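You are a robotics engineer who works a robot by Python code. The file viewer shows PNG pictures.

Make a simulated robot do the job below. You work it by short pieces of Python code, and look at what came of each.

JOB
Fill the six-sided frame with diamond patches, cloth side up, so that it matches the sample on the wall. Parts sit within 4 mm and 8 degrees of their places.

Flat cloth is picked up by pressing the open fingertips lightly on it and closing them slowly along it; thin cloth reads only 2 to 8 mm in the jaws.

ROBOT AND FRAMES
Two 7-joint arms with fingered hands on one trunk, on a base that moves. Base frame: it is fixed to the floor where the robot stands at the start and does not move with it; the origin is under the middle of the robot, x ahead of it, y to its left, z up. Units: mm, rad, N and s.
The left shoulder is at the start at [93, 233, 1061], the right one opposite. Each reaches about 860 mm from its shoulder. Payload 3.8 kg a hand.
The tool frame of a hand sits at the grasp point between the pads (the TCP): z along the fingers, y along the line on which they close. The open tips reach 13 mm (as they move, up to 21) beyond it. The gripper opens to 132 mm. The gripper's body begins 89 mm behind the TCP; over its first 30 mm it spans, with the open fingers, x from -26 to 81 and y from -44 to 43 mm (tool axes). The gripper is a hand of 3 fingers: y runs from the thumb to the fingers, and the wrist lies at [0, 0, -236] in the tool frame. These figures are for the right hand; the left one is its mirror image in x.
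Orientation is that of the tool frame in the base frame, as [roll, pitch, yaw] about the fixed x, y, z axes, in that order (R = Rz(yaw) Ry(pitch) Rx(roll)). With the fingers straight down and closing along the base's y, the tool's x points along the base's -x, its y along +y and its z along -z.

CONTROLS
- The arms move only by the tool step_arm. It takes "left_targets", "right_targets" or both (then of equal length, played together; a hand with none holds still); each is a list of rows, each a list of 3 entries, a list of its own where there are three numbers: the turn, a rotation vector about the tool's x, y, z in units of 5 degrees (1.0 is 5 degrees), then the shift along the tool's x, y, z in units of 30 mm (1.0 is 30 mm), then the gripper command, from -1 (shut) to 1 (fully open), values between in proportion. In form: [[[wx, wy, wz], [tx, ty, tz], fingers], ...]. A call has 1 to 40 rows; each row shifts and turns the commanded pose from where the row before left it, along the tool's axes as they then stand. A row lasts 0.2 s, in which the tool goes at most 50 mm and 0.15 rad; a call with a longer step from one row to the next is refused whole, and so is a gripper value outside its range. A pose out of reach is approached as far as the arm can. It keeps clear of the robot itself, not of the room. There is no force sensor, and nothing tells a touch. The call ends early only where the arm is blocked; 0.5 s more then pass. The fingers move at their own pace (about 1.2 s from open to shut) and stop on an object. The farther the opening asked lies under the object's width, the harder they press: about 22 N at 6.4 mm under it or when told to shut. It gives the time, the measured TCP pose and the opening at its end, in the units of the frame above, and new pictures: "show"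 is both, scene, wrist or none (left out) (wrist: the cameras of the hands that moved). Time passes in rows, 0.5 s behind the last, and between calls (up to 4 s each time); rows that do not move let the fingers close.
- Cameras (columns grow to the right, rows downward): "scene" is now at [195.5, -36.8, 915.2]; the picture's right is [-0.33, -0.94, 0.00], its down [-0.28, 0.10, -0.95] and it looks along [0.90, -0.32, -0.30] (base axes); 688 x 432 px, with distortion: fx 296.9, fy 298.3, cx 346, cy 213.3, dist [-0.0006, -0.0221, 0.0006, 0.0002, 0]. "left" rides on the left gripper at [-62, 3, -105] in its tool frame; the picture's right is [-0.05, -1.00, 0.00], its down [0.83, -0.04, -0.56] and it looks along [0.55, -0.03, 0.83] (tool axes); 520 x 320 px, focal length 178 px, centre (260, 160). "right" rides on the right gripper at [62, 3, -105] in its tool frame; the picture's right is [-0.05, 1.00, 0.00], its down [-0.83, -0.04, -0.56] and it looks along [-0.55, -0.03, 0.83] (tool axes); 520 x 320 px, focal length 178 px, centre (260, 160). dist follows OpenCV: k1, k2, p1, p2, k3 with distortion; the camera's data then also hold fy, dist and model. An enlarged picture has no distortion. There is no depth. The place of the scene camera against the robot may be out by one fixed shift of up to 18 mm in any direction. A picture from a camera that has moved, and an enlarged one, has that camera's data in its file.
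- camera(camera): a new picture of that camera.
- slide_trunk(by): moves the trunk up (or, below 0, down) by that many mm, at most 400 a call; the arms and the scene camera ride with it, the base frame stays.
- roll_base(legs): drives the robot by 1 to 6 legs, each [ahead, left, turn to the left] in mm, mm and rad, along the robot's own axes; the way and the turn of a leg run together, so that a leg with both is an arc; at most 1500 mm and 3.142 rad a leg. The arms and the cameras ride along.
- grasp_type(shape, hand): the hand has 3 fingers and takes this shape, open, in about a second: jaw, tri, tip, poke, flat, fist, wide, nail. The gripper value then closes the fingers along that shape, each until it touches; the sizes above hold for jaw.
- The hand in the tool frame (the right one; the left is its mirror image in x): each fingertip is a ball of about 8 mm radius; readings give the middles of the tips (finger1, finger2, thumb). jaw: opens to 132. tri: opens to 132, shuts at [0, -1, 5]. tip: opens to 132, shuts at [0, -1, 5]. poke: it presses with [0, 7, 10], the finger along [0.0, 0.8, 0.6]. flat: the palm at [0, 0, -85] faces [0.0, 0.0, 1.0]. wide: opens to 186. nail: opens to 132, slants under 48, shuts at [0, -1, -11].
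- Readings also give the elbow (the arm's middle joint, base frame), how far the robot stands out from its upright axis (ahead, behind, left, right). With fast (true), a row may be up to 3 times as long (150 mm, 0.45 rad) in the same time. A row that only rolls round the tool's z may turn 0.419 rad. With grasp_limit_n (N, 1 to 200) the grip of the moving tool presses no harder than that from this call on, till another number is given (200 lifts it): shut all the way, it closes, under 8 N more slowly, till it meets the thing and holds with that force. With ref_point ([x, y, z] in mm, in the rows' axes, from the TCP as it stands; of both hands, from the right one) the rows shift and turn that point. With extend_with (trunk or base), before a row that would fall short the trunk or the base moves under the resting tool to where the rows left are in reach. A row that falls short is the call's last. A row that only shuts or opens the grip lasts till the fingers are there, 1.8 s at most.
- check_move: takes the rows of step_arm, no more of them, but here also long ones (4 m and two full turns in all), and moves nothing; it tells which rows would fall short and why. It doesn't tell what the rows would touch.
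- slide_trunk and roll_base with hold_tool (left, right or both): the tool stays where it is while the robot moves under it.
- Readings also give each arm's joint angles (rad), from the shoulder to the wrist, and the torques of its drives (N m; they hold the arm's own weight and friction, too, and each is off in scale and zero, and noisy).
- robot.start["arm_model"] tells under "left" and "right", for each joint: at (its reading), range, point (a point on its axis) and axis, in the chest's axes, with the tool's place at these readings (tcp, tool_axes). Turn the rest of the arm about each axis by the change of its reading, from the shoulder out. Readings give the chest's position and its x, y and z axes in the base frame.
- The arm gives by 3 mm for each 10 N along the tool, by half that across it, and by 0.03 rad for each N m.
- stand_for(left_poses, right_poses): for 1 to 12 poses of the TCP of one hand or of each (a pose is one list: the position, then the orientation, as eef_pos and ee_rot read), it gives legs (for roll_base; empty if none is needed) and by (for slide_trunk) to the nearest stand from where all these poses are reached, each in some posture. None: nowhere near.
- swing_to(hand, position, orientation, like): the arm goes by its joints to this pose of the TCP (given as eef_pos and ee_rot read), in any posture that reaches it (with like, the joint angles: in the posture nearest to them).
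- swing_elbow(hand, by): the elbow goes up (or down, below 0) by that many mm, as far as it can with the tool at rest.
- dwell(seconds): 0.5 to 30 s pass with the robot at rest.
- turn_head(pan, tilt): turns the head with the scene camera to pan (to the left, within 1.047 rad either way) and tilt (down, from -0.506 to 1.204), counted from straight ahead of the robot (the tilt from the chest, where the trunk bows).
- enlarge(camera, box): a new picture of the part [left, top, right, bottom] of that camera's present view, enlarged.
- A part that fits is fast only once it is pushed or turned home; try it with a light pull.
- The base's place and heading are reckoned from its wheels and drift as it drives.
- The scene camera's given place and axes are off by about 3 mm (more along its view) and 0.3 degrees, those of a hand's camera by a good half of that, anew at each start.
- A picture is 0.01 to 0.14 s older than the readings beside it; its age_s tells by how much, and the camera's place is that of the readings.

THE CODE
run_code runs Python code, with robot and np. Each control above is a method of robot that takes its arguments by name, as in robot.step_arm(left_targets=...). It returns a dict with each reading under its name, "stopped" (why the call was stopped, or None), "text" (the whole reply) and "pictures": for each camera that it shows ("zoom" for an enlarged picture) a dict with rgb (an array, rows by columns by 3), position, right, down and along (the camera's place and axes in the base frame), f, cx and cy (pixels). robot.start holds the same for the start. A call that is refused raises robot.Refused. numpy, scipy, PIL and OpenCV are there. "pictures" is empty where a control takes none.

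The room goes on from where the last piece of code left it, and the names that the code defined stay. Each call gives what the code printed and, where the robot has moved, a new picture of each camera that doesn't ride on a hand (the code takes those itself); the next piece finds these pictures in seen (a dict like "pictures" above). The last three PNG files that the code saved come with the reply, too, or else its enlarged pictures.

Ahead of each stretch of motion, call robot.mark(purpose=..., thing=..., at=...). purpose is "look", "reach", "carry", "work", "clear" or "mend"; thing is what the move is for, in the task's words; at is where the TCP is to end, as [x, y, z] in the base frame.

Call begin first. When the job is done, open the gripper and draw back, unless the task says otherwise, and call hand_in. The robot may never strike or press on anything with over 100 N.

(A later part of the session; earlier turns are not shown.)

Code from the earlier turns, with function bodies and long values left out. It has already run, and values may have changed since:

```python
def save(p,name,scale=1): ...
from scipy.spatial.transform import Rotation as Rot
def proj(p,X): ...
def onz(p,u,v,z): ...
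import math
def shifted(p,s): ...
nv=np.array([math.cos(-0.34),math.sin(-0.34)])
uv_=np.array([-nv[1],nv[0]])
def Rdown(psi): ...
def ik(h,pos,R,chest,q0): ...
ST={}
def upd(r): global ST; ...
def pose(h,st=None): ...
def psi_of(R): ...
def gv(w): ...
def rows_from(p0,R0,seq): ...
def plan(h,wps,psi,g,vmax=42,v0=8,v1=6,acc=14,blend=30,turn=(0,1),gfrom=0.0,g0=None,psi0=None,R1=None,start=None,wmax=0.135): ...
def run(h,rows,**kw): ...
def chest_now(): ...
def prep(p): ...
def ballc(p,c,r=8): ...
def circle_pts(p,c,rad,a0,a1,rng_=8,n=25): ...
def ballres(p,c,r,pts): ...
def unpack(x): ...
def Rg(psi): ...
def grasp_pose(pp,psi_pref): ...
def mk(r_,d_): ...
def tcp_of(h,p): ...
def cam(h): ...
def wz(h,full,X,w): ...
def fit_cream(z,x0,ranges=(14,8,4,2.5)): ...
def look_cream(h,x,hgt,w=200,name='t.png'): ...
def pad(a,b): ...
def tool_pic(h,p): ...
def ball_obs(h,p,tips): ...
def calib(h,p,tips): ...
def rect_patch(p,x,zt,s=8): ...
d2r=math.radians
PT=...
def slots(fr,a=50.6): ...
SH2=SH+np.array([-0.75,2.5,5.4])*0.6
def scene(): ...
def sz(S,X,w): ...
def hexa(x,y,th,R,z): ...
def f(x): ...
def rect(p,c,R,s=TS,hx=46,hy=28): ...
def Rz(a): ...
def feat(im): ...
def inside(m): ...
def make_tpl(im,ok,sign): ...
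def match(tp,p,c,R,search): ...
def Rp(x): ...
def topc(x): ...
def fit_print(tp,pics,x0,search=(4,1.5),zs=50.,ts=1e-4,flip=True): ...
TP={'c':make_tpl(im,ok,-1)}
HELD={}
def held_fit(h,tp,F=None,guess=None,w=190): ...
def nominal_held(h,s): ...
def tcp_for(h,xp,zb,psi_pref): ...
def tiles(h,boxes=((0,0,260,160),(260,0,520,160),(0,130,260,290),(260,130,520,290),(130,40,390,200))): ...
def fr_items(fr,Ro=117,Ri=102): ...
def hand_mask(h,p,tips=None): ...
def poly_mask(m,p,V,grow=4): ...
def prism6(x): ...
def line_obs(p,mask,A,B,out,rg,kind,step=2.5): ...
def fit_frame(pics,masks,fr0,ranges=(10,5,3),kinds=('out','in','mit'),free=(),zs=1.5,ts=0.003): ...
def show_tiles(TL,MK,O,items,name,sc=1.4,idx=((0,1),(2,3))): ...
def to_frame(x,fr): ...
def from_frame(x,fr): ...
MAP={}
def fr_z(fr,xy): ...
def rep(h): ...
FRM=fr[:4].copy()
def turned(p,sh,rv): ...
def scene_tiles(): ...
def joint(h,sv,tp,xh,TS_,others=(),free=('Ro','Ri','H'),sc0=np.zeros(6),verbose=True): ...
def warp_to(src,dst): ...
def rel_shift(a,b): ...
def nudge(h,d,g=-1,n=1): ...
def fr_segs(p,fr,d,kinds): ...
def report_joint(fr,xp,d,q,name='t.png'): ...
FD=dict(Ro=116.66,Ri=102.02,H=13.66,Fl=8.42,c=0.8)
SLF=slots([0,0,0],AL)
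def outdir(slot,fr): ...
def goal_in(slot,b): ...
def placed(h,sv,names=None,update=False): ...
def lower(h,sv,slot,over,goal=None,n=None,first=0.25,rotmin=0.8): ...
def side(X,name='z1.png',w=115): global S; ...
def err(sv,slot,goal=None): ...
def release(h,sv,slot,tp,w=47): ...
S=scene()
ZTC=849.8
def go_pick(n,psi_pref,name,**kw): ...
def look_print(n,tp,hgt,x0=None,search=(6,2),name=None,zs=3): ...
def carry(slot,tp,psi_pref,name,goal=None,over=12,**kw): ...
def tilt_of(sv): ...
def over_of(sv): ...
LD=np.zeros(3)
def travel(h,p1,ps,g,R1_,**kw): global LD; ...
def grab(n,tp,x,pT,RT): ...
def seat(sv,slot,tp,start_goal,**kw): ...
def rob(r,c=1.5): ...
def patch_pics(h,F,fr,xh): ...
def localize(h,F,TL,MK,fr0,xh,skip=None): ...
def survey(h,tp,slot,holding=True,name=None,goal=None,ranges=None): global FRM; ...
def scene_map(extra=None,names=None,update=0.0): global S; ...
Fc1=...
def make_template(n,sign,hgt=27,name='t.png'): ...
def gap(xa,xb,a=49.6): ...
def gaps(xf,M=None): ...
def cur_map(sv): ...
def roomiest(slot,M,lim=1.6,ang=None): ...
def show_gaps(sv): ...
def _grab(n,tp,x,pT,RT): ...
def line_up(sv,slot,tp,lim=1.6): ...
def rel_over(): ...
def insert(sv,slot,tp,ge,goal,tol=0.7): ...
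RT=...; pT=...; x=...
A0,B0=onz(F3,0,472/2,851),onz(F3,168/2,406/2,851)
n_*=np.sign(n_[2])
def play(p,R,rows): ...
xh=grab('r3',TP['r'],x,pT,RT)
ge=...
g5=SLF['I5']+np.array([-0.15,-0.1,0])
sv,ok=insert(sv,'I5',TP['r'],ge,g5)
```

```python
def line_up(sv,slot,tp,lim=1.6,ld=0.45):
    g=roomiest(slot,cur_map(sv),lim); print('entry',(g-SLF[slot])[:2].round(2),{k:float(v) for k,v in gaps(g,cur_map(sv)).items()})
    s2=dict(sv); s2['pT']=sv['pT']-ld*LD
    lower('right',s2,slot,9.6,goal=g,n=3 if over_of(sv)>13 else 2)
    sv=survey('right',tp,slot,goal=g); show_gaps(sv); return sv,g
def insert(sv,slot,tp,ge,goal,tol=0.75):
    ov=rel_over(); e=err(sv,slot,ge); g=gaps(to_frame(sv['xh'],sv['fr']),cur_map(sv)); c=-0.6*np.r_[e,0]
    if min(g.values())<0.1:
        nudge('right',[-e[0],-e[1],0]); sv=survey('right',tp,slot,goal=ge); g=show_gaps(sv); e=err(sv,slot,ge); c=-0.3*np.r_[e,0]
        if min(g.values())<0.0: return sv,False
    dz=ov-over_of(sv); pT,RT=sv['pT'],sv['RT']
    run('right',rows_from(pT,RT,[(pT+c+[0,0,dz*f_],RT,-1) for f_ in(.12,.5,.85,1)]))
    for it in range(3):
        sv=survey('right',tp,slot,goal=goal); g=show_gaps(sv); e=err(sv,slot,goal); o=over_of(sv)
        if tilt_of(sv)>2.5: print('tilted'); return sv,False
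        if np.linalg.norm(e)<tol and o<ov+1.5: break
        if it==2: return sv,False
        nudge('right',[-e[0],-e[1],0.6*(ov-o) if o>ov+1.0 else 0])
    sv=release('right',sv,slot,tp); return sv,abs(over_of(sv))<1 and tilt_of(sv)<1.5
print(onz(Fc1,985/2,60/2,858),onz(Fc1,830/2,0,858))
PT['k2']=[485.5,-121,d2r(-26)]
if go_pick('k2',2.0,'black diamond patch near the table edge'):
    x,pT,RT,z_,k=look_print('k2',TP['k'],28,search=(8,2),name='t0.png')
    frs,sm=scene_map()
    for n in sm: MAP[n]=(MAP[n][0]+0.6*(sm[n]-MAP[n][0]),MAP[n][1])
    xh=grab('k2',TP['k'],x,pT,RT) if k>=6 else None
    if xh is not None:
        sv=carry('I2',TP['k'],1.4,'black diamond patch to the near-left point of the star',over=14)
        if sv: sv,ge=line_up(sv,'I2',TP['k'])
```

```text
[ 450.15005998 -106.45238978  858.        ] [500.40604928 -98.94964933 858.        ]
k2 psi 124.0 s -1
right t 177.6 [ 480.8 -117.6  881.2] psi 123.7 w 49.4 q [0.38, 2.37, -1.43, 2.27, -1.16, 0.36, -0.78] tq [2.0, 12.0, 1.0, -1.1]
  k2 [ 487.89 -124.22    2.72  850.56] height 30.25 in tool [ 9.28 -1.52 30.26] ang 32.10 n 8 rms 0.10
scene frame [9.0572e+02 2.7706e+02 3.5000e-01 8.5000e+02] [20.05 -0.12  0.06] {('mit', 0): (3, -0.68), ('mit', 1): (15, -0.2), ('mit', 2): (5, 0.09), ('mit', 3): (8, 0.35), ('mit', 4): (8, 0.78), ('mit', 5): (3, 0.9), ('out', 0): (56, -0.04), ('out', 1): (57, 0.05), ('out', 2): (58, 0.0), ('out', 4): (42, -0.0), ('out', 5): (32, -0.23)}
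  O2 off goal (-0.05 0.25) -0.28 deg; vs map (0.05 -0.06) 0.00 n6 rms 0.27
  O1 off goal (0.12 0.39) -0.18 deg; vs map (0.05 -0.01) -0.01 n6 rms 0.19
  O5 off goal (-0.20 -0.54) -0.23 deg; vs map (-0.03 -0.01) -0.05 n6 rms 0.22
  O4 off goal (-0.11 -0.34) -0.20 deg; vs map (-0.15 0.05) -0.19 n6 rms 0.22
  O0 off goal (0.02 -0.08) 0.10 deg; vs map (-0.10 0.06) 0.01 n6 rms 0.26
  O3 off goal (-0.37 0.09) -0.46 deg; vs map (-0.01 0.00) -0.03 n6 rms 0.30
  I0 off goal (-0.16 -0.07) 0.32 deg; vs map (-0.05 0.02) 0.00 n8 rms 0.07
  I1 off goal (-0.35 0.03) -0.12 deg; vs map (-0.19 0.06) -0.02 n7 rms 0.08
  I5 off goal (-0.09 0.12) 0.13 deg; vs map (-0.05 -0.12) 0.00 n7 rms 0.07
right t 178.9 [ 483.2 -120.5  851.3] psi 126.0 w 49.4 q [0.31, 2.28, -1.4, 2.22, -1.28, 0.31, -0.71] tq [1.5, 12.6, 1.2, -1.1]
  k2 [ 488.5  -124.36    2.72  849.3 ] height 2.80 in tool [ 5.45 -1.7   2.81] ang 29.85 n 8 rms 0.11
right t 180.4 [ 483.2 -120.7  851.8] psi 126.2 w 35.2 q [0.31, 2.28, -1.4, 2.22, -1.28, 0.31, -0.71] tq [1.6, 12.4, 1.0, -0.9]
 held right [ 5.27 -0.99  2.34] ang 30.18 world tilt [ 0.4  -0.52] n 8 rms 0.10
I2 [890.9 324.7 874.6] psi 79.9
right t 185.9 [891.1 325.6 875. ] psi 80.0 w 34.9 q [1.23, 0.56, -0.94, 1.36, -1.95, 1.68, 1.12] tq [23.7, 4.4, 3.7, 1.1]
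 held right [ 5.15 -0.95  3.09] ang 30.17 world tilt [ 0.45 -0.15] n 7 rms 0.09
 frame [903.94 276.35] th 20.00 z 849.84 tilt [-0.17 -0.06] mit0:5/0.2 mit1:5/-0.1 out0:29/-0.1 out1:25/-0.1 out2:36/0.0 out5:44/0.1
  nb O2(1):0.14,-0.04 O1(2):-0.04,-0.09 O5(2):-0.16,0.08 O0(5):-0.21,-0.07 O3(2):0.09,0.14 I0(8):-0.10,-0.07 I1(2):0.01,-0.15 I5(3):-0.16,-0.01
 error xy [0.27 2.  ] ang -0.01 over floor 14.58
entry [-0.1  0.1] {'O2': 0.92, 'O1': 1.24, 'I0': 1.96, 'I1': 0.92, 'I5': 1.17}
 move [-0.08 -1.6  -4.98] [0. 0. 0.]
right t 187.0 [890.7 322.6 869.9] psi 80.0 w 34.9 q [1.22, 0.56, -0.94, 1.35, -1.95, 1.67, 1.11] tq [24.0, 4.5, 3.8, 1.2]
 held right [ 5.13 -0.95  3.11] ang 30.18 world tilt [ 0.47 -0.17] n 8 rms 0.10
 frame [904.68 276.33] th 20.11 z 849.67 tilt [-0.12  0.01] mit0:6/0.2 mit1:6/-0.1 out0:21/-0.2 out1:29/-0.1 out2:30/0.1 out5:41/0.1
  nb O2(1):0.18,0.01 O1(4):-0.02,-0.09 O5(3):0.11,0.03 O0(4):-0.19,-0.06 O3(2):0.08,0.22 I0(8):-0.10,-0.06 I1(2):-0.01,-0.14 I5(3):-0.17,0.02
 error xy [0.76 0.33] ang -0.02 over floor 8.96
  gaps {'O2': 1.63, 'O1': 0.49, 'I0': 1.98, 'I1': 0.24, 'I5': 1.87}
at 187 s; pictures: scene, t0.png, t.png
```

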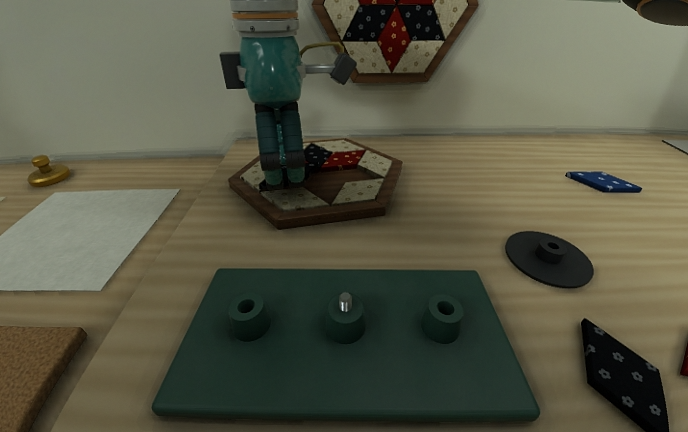

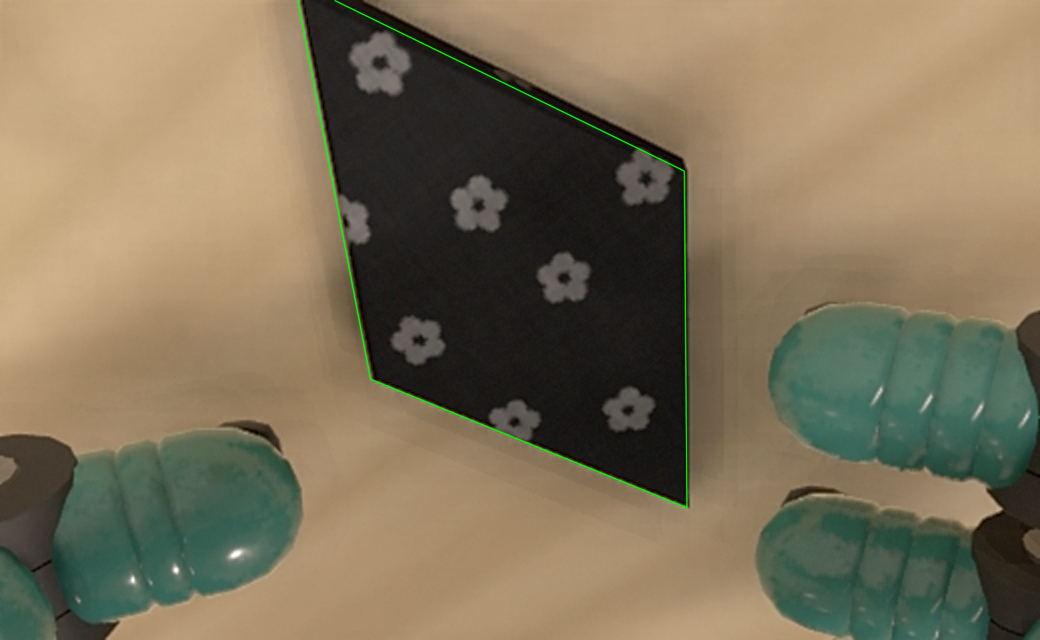

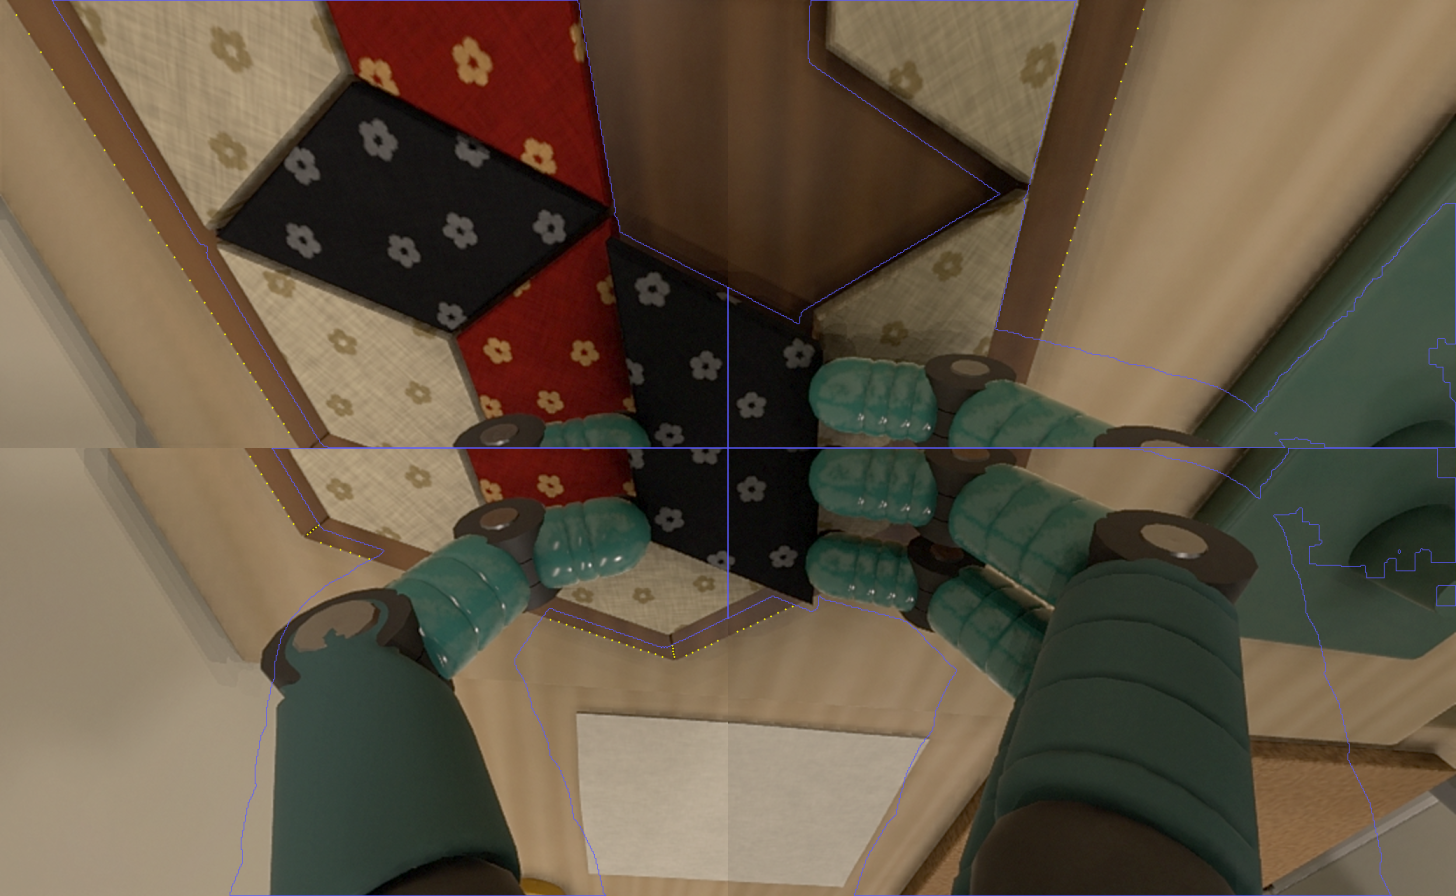

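```python
g2=SLF['I2']+np.array([0.2,0.6,0]); print(gaps(g2,cur_map(sv)))
sv,ok=insert(sv,'I2',TP['k'],ge,g2); print(ok)
side([*sv['xh'][:2],865])
# where the last two patches lie, and from which stand they are reached
p=sz(S,[591,195,858],150); xk,k,rms=fit_print(TP['k'],p,[590,195,d2r(-17),849.8],search=(9,2),zs=.02); print('k1',xk[:3].round(2),k,rms)
```

```text
{'O2': np.float64(0.93), 'O1': np.float64(0.71), 'I0': np.float64(2.44), 'I1': np.float64(0.91), 'I5': np.float64(1.66)}
right t 187.9 [889.9 322.5 866. ] psi 80.0 w 34.7 q [1.22, 0.56, -0.95, 1.35, -1.96, 1.66, 1.11] tq [23.8, 4.3, 3.8, 1.3]
 held right [ 5.16 -0.66  3.11] ang 30.22 world tilt [-0.13 -1.11] n 8 rms 0.10
 frame [904.61 276.19] th 20.03 z 848.02 tilt [-0.15  0.01] mit0:4/0.3 mit1:4/-0.2 out0:21/-0.2 out1:31/-0.0 out2:28/-0.0 out5:38/0.0
  nb O2(1):0.16,-0.06 O1(5):-0.06,-0.15 O5(2):-0.18,0.11 O0(4):-0.22,-0.06 O3(2):0.12,0.11 I0(8):-0.11,-0.06 I1(3):-0.03,-0.16 I5(3):-0.16,-0.00
 error xy [-0.6  -0.03] ang 0.05 over floor 4.77
  gaps {'O2': 0.31, 'O1': 1.08, 'I0': 2.65, 'I1': 1.47, 'I5': 1.39}
right t 189.1 [890.  322.6 866.3] psi 80.0 w 48.4 q [1.22, 0.56, -0.95, 1.35, -1.96, 1.66, 1.11] tq [23.9, 4.9, 3.8, 1.2]
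 held right [ 6.2  -0.91  7.45] ang 29.79 world tilt [-0.2   0.14] n 8 rms 0.05
 frame [904.75 276.37] th 20.03 z 848.80 tilt [-0.14 -0.02] mit0:7/0.2 mit1:6/-0.2 out0:22/-0.1 out1:34/-0.0 out2:26/-0.0 out5:38/0.1
  nb O2(1):0.16,-0.06 O1(5):-0.04,-0.13 O5(2):-0.17,0.10 O0(4):-0.21,-0.06 O3(2):0.12,0.09 I0(8):-0.11,-0.07 I1(3):-0.03,-0.17 I5(3):-0.15,-0.02
 error xy [-0.54 -0.5 ] ang -0.36 over floor -0.05
 placed I2 off [-0.68 -0.29]
True
k1 [592.3  192.91   2.94] 2 1.8539553320615854
at 189 s; pictures: scene, z1.png
```

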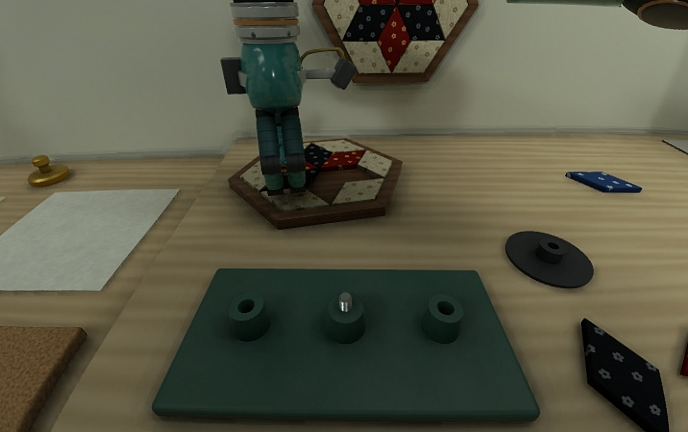

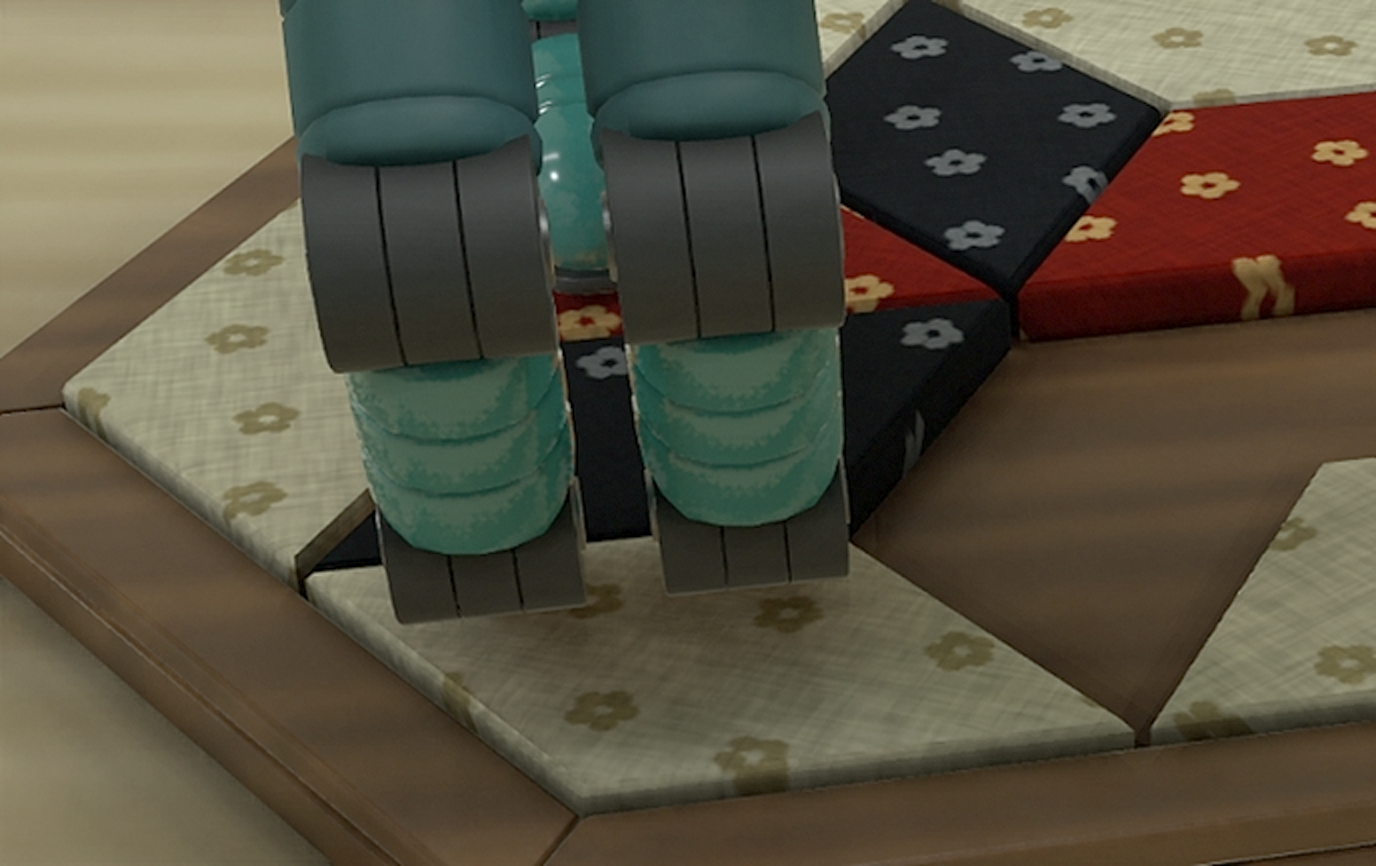

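```python
S=scene(); zg=shifted(robot.enlarge(camera='scene',box=[440,230,688,432])['pictures']['zoom'],SH2); save(zg,'z1.png',2)
for nm,(u,v,z) in {'green near-right top':(538,411,862),'green far-right top':(476,271,862),'green near-right bottom':(536,420,850),'pin':(445,303,880),'k1 far tip':(584,319,858),'k1 right':(659,372,858),'k1 left':(589,372,858),'disc':(550,259,853)}.items():
    X=onz(S,u,v,z); print(nm,X.round(),'v,u',(X[:2]@nv).round(),(X[:2]@uv_).round())
bx,by,bh=ST['robot x, y, heading']
for back in(70,85):
    ch=chest_now(); ch=(ch[0]-back*np.array([math.cos(bh),math.sin(bh),0]),ch[1]); s=''
    for n,p,pr_ in(('k1',[590,195,d2r(-15)],0.3),('k1',[590,195,d2r(-15)],2.3),('r1',[556,97,d2r(79)],.8),('r1',[556,97,d2r(79)],1.9),('I3',from_frame(SLF['I3'],FRM),.35),('I4',from_frame(SLF['I4'],FRM),.35)):
        ps_,s_,xy_=grasp_pose(p,pr_); q,e,pts=ik('right',[*xy_,853],Rdown(ps_),ch,np.array(ST['right_joint angles'])); s+=' %s@%.0f:%.0f(%.2f)'%(n,math.degrees(ps_),e,q[3])
    print(back,s)
```

```text
green near-right top [588. 253. 862.] v,u 470.0 434.0
green far-right top [685. 211. 862.] v,u 575.0 428.0
green near-right bottom [586. 250. 850.] v,u 470.0 431.0
pin [658. 267. 880.] v,u 531.0 472.0
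k1 far tip [619. 167. 858.] v,u 528.0 364.0
k1 right [571. 158. 858.] v,u 485.0 339.0
k1 left [591. 201. 858.] v,u 490.0 387.0
disc [677. 129. 853.] v,u 595.0 347.0
70  k1@15:0(2.39) k1@135:0(2.40) r1@49:0(2.45) r1@109:0(2.44) I3@20:0(1.18) I4@20:0(1.04)
85  k1@15:0(2.34) k1@135:0(2.35) r1@49:0(2.40) r1@109:0(2.40) I3@20:0(1.08) I4@20:0(0.92)
at 189 s; pictures: z1.png
```

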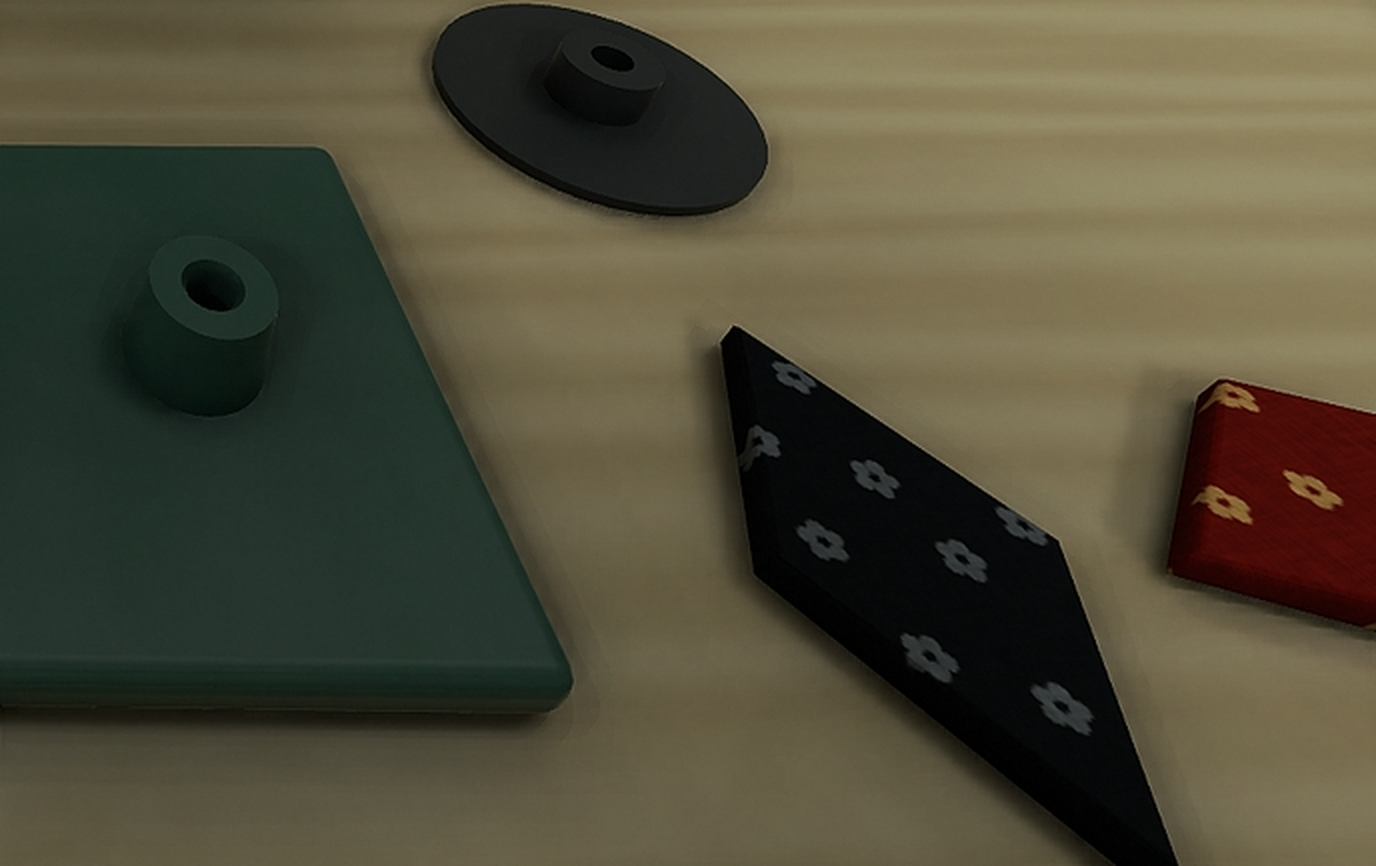

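```python
PT['r1']=[555.8,96.6,d2r(79)]; PT['k1']=[581,179.5,d2r(-17)]
ps,s,xy=grasp_pose(PT['r1'],1.9); fw=np.array([math.cos(bh),math.sin(bh)]); print(math.degrees(ps),s)
robot.mark(purpose='reach',thing='last red diamond patch',at=[*xy,852.5])
if travel('right',[*(xy+80*fw),884],ps,gv(49),Rg(ps),up=908):
    r=upd(robot.roll_base(legs=[[-80,0,0]])); rep('right'); print(ST['robot x, y, heading'],ST['chest position'])
    LD=np.zeros(3)
    x,pT,RT,z_,k=look_print('r1',TP['r'],34,search=(9,2),name='t.png')
```

```text
108.99999999999999 1
right t 193.0 [637.7  91.9 883.4] psi 108.9 w 49.6 q [0.49, 1.63, -0.64, 2.44, -1.76, 1.32, 0.69] tq [9.2, 10.5, 3.2, 0.4]
right t 194.7 [557.   91.2 883.9] psi 108.8 w 49.6 q [0.49, 1.63, -0.64, 2.44, -1.76, 1.32, 0.69] tq [8.0, 10.6, 3.4, 0.5]
[292.8, 420.2, 0.017] [274.3, 418.2, 1184.4]
  r1 [554.51  98.62   4.51 849.98] height 33.26 in tool [-6.91  1.53 33.27] ang -30.51 n 7 rms 0.08
at 195 s; pictures: scene, t.png
```

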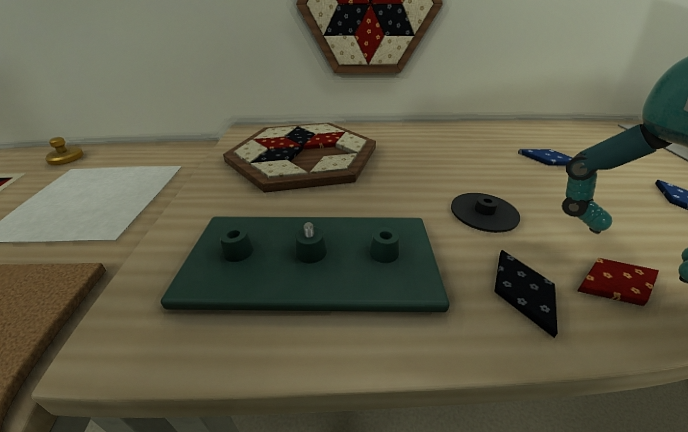

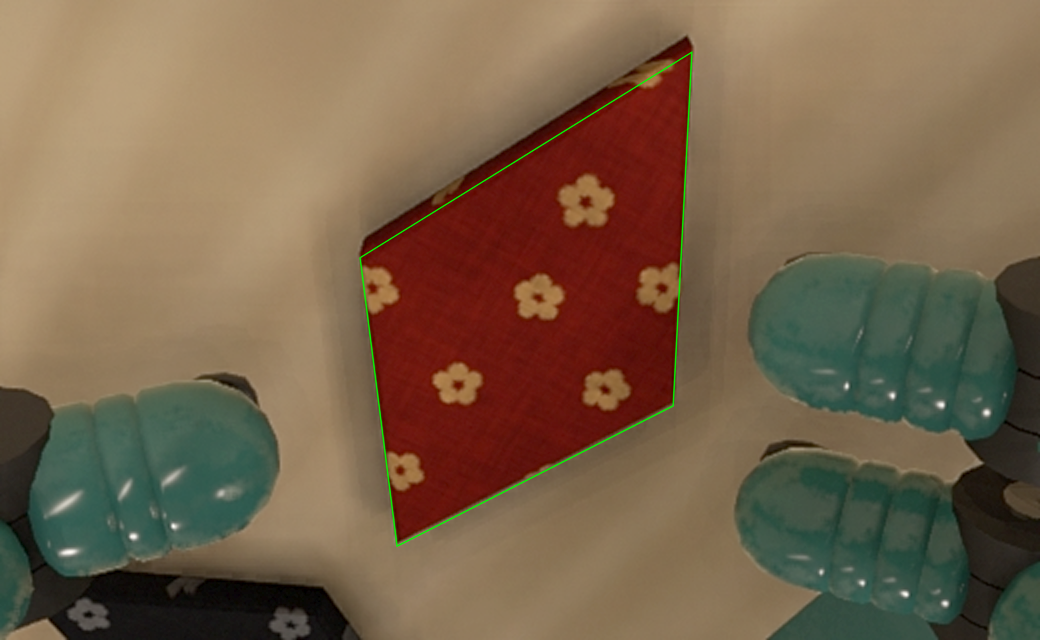

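```python
def scene_tiles():
    u,v=proj(S,[FRM[0],FRM[1],860])[0]; u=int(u); v=int(v)+3
    bx=[(u-90,v-50,u+25,v+22),(u-25,v-50,u+90,v+22),(u-90,v-22,u+25,v+50),(u-25,v-22,u+90,v+50)]
    return [shifted(robot.enlarge(camera='scene',box=list(b))['pictures']['zoom'],SH2) for b in bx]
frs,sm=scene_map()
print(frs[:2]-[905.7,277.0],math.degrees(frs[2])-20.04)
FRM=np.r_[np.array([905.0,276.7])+frs[:2]-[905.7,277.0],frs[2],849.6]; TH0=d2r(20.03)+frs[2]-d2r(20.04)
for n in sm: MAP[n]=(MAP[n][0]+0.5*(sm[n]-MAP[n][0]),MAP[n][1])
xh=grab('r1',TP['r'],x,pT,RT)
if xh is not None:
    sv=carry('I3',TP['r'],0.35,'last red diamond patch to the near point of the star',over=14,up=912)
    if sv: sv,ge=line_up(sv,'I3',TP['r'])
```

```text
scene frame [9.0569e+02 2.7763e+02 3.5000e-01 8.4981e+02] [20.08 -0.11  0.06] {('mit', 0): (5, -0.7), ('mit', 1): (16, -0.48), ('mit', 2): (4, -0.02), ('mit', 3): (7, 0.44), ('mit', 4): (10, 0.85), ('out', 0): (79, -0.04), ('out', 1): (59, 0.1), ('out', 2): (66, -0.0), ('out', 3): (75, 0.04), ('out', 4): (64, -0.05), ('out', 5): (56, -0.15)}
  O2 off goal (0.05 0.34) -0.25 deg; vs map (0.12 0.06) 0.03 n6 rms 0.24
  O1 off goal (-0.01 0.47) -0.20 deg; vs map (-0.11 0.07) -0.03 n6 rms 0.18
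  O5 off goal (0.03 -0.55) -0.17 deg; vs map (0.22 -0.02) 0.05 n6 rms 0.16
  O4 off goal (-0.06 -0.43) -0.18 deg; vs map (-0.00 -0.07) -0.06 n6 rms 0.20
  O0 off goal (0.36 -0.18) 0.07 deg; vs map (0.30 -0.08) -0.03 n6 rms 0.23
  O3 off goal (-0.35 0.10) -0.47 deg; vs map (0.01 0.01) -0.02 n6 rms 0.27
  I0 off goal (-0.07 -0.13) 0.31 deg; vs map (0.07 -0.05) -0.01 n8 rms 0.05
  I1 off goal (-0.23 -0.07) -0.09 deg; vs map (0.05 -0.08) 0.02 n7 rms 0.08
  I5 off goal (-0.09 0.20) 0.14 deg; vs map (-0.03 0.03) 0.02 n7 rms 0.08
  I2 off goal (-0.76 -0.22) -0.38 deg; vs map (-0.08 0.06) -0.02 n8 rms 0.10
[-0.00738485  0.63148627] 0.0394293332057849
right t 196.1 [555.9  92.7 853.5] psi 108.3 w 49.6 q [0.45, 1.57, -0.69, 2.42, -1.87, 1.3, 0.71] tq [7.9, 9.7, 2.9, 0.5]
  r1 [553.96  98.09   4.51 849.86] height 4.33 in tool [-6.44 -0.73  4.35] ang -29.97 n 7 rms 0.08
right t 197.3 [556.2  92.  853.9] psi 108.3 w 49.6 q [0.45, 1.56, -0.69, 2.42, -1.88, 1.3, 0.71] tq [9.2, 10.6, 3.2, 0.8]
  r1 [553.23  98.99   4.51 851.01] height 3.18 in tool [-6.52 -0.78  3.19] ang -30.02 n 7 rms 0.07
right t 198.8 [556.2  92.  853.9] psi 108.3 w 32.2 q [0.45, 1.56, -0.69, 2.42, -1.88, 1.3, 0.71] tq [8.6, 10.3, 3.2, 0.7]
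 held right [-7.09 -3.59  4.15] ang -27.94 world tilt [0.5  0.36] n 5 rms 0.07
at 199 s; pictures: scene, 1003_zoom.png, 1006_zoom.png, 1009_zoom.png
```

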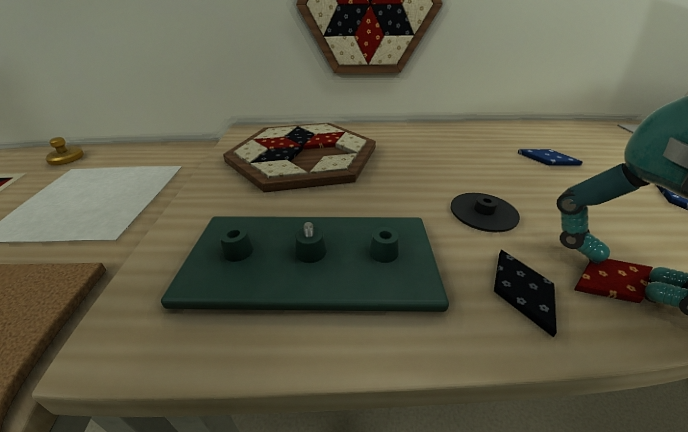

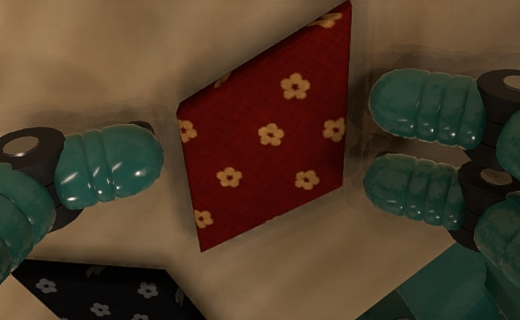

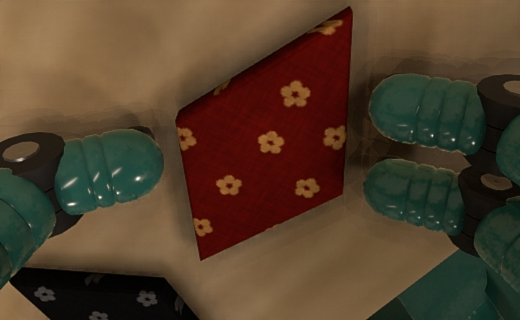

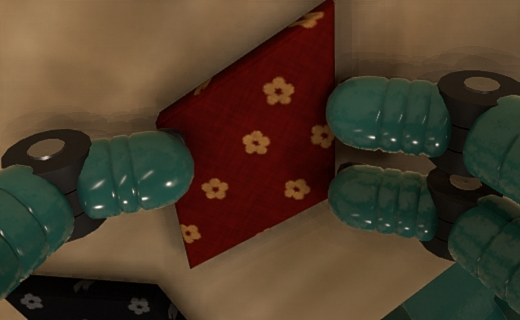

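```python
robot.mark(purpose='mend',thing='last red diamond patch',at=[558,93,852])
run('right',[[[0,0,0],[0,0,0],gv(49)]])
x,pT,RT,z_,k=look_print('r1',TP['r'],3.5,x0=x,search=(6,1.5))
ps,s,xy=grasp_pose(x,1.9); p1=np.r_[xy,x[3]+2.1]; print(p1-pT,math.degrees(ps-psi_of(RT)))
R1_=Rz(ps-psi_of(RT))@RT
run('right',rows_from(pT,RT,[((pT+p1)/2,R1_,gv(49)),(p1,R1_,gv(49))]))
x,pT,RT,z_,k=look_print('r1',TP['r'],2.3,x0=x,search=(6,1.5),name='t.png')
```

```text
right t 199.7 [556.2  92.  853.9] psi 108.3 w 49.6 q [0.45, 1.56, -0.69, 2.42, -1.88, 1.3, 0.71] tq [9.3, 9.8, 3.2, 0.6]
  r1 [557.11 100.66   4.54 850.61] height 3.58 in tool [-6.91 -4.96  3.67] ang -28.46 n 7 rms 0.08
[ 3.99351125  2.25309804 -1.47979926] 1.5415589083809165
right t 200.4 [560.1  95.3 851.5] psi 109.8 w 49.7 q [0.46, 1.54, -0.7, 2.4, -1.88, 1.32, 0.69] tq [9.5, 10.0, 3.2, 0.6]
  r1 [558.52 100.42   4.54 849.18] height 2.09 in tool [-5.57 -0.78  2.1 ] ang -29.99 n 7 rms 0.07
at 200 s; pictures: scene, t.png
```

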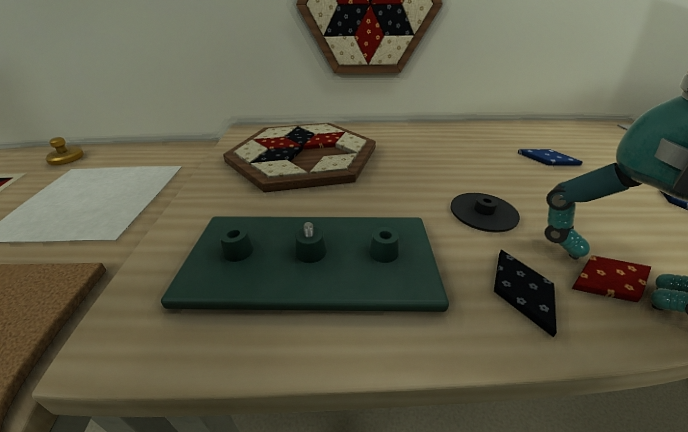

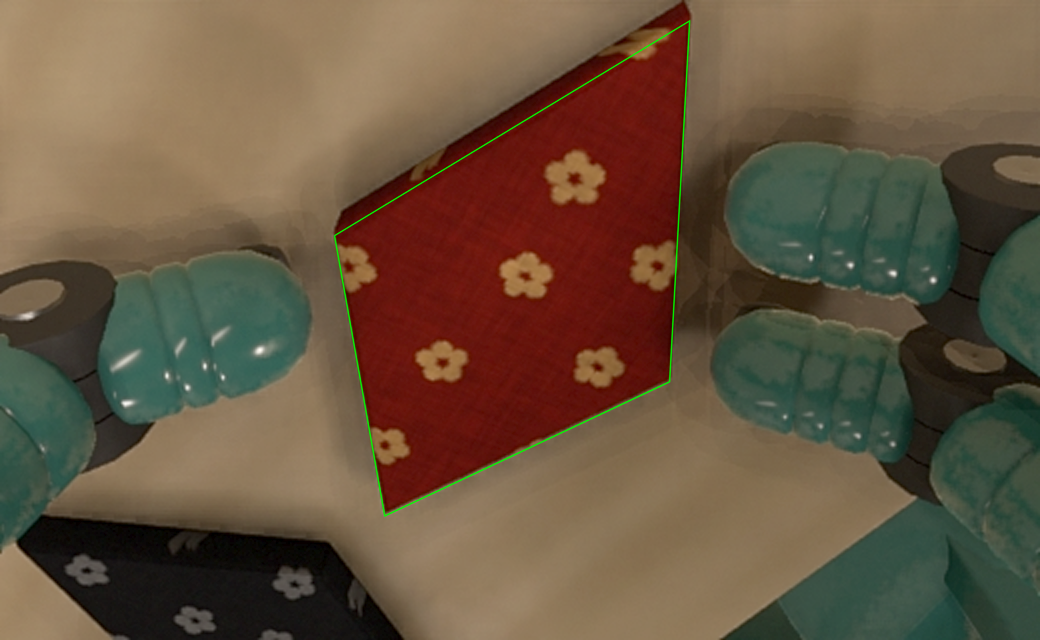

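```python
run('right',[[[0,0,0],[0,0,0],-1]],grasp_limit_n=5)
HELD['right']=(RT.T@(x[[0,1,3]]-pT),RT.T@Rp(x)); xh,zh=held_fit('right',TP['r'])
if 34<ST['right_grip_width']<37 and abs(HELD['right'][0][1]+.8)<1.3:
    sv=carry('I3',TP['r'],0.35,'last red diamond patch to the near point of the star',over=14,up=912)
    if sv: sv,ge=line_up(sv,'I3',TP['r'],ld=0.3)
```

```text
right t 201.7 [559.9  95.3 851.8] psi 109.8 w 35.1 q [0.46, 1.54, -0.7, 2.4, -1.88, 1.32, 0.69] tq [8.5, 9.7, 3.1, 0.6]
 held right [-5.93 -0.94  2.44] ang -30.31 world tilt [ 0.68 -0.3 ] n 6 rms 0.08
I3 [855.8 283.8 874.7] psi 20.4
right t 205.8 [856.2 284.1 873.3] psi 20.3 w 35.1 q [1.28, 0.56, -0.93, 1.12, -1.95, 1.65, 1.96] tq [24.9, 4.8, 3.6, 1.0]
 held right [-5.86 -1.08  2.87] ang -30.21 world tilt [-0.53  0.22] n 5 rms 0.07
 frame [904.63 276.49] th 19.64 z 849.00 tilt [-0.12  0.28] mit3:8/0.1 mit4:13/-0.1 out0:38/-0.1 out3:58/-0.1 out4:23/-0.0 out5:21/-0.1
  nb O1(5):0.13,-0.15 O4(2):-0.15,0.20 O0(6):-0.17,0.02 O3(6):0.15,0.08 I0(8):-0.05,-0.03 I1(7):0.03,-0.09 I5(3):-0.07,-0.00 I2(4):0.06,-0.04
 error xy [-0.55  0.97] ang 0.35 over floor 12.83
entry [-0.4 -0.1] {'O2': 1.39, 'O3': 0.42, 'I0': 1.26, 'I1': 1.7, 'I5': 1.56, 'I2': 0.45}
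 move [ 0.46 -1.   -3.22] [ 0.    0.   -0.35]
right t 206.5 [856.  282.  869.8] psi 19.9 w 35.1 q [1.27, 0.56, -0.93, 1.12, -1.95, 1.64, 1.96] tq [25.2, 5.6, 3.4, 1.3]
 held right [-5.84 -1.08  2.85] ang -30.20 world tilt [-0.61  0.36] n 5 rms 0.07
 frame [904.12 277.46] th 20.02 z 847.65 tilt [-0.16  0.35] mit3:8/0.1 mit4:14/-0.0 out0:35/-0.2 out3:59/-0.1 out4:21/-0.1
  nb O1(5):0.06,-0.14 O4(2):-0.11,0.21 O0(6):-0.22,0.08 O3(6):0.16,0.08 I0(8):-0.05,0.01 I1(7):-0.01,-0.05 I5(3):-0.08,0.04 I2(4):0.05,-0.02
 error xy [ 0.22 -0.83] ang -0.39 over floor 10.09
  gaps {'O2': 2.22, 'O3': 0.19, 'I0': 1.83, 'I1': 2.44, 'I5': 1.17, 'I2': 1.2}
at 207 s; pictures: scene, t.png
```

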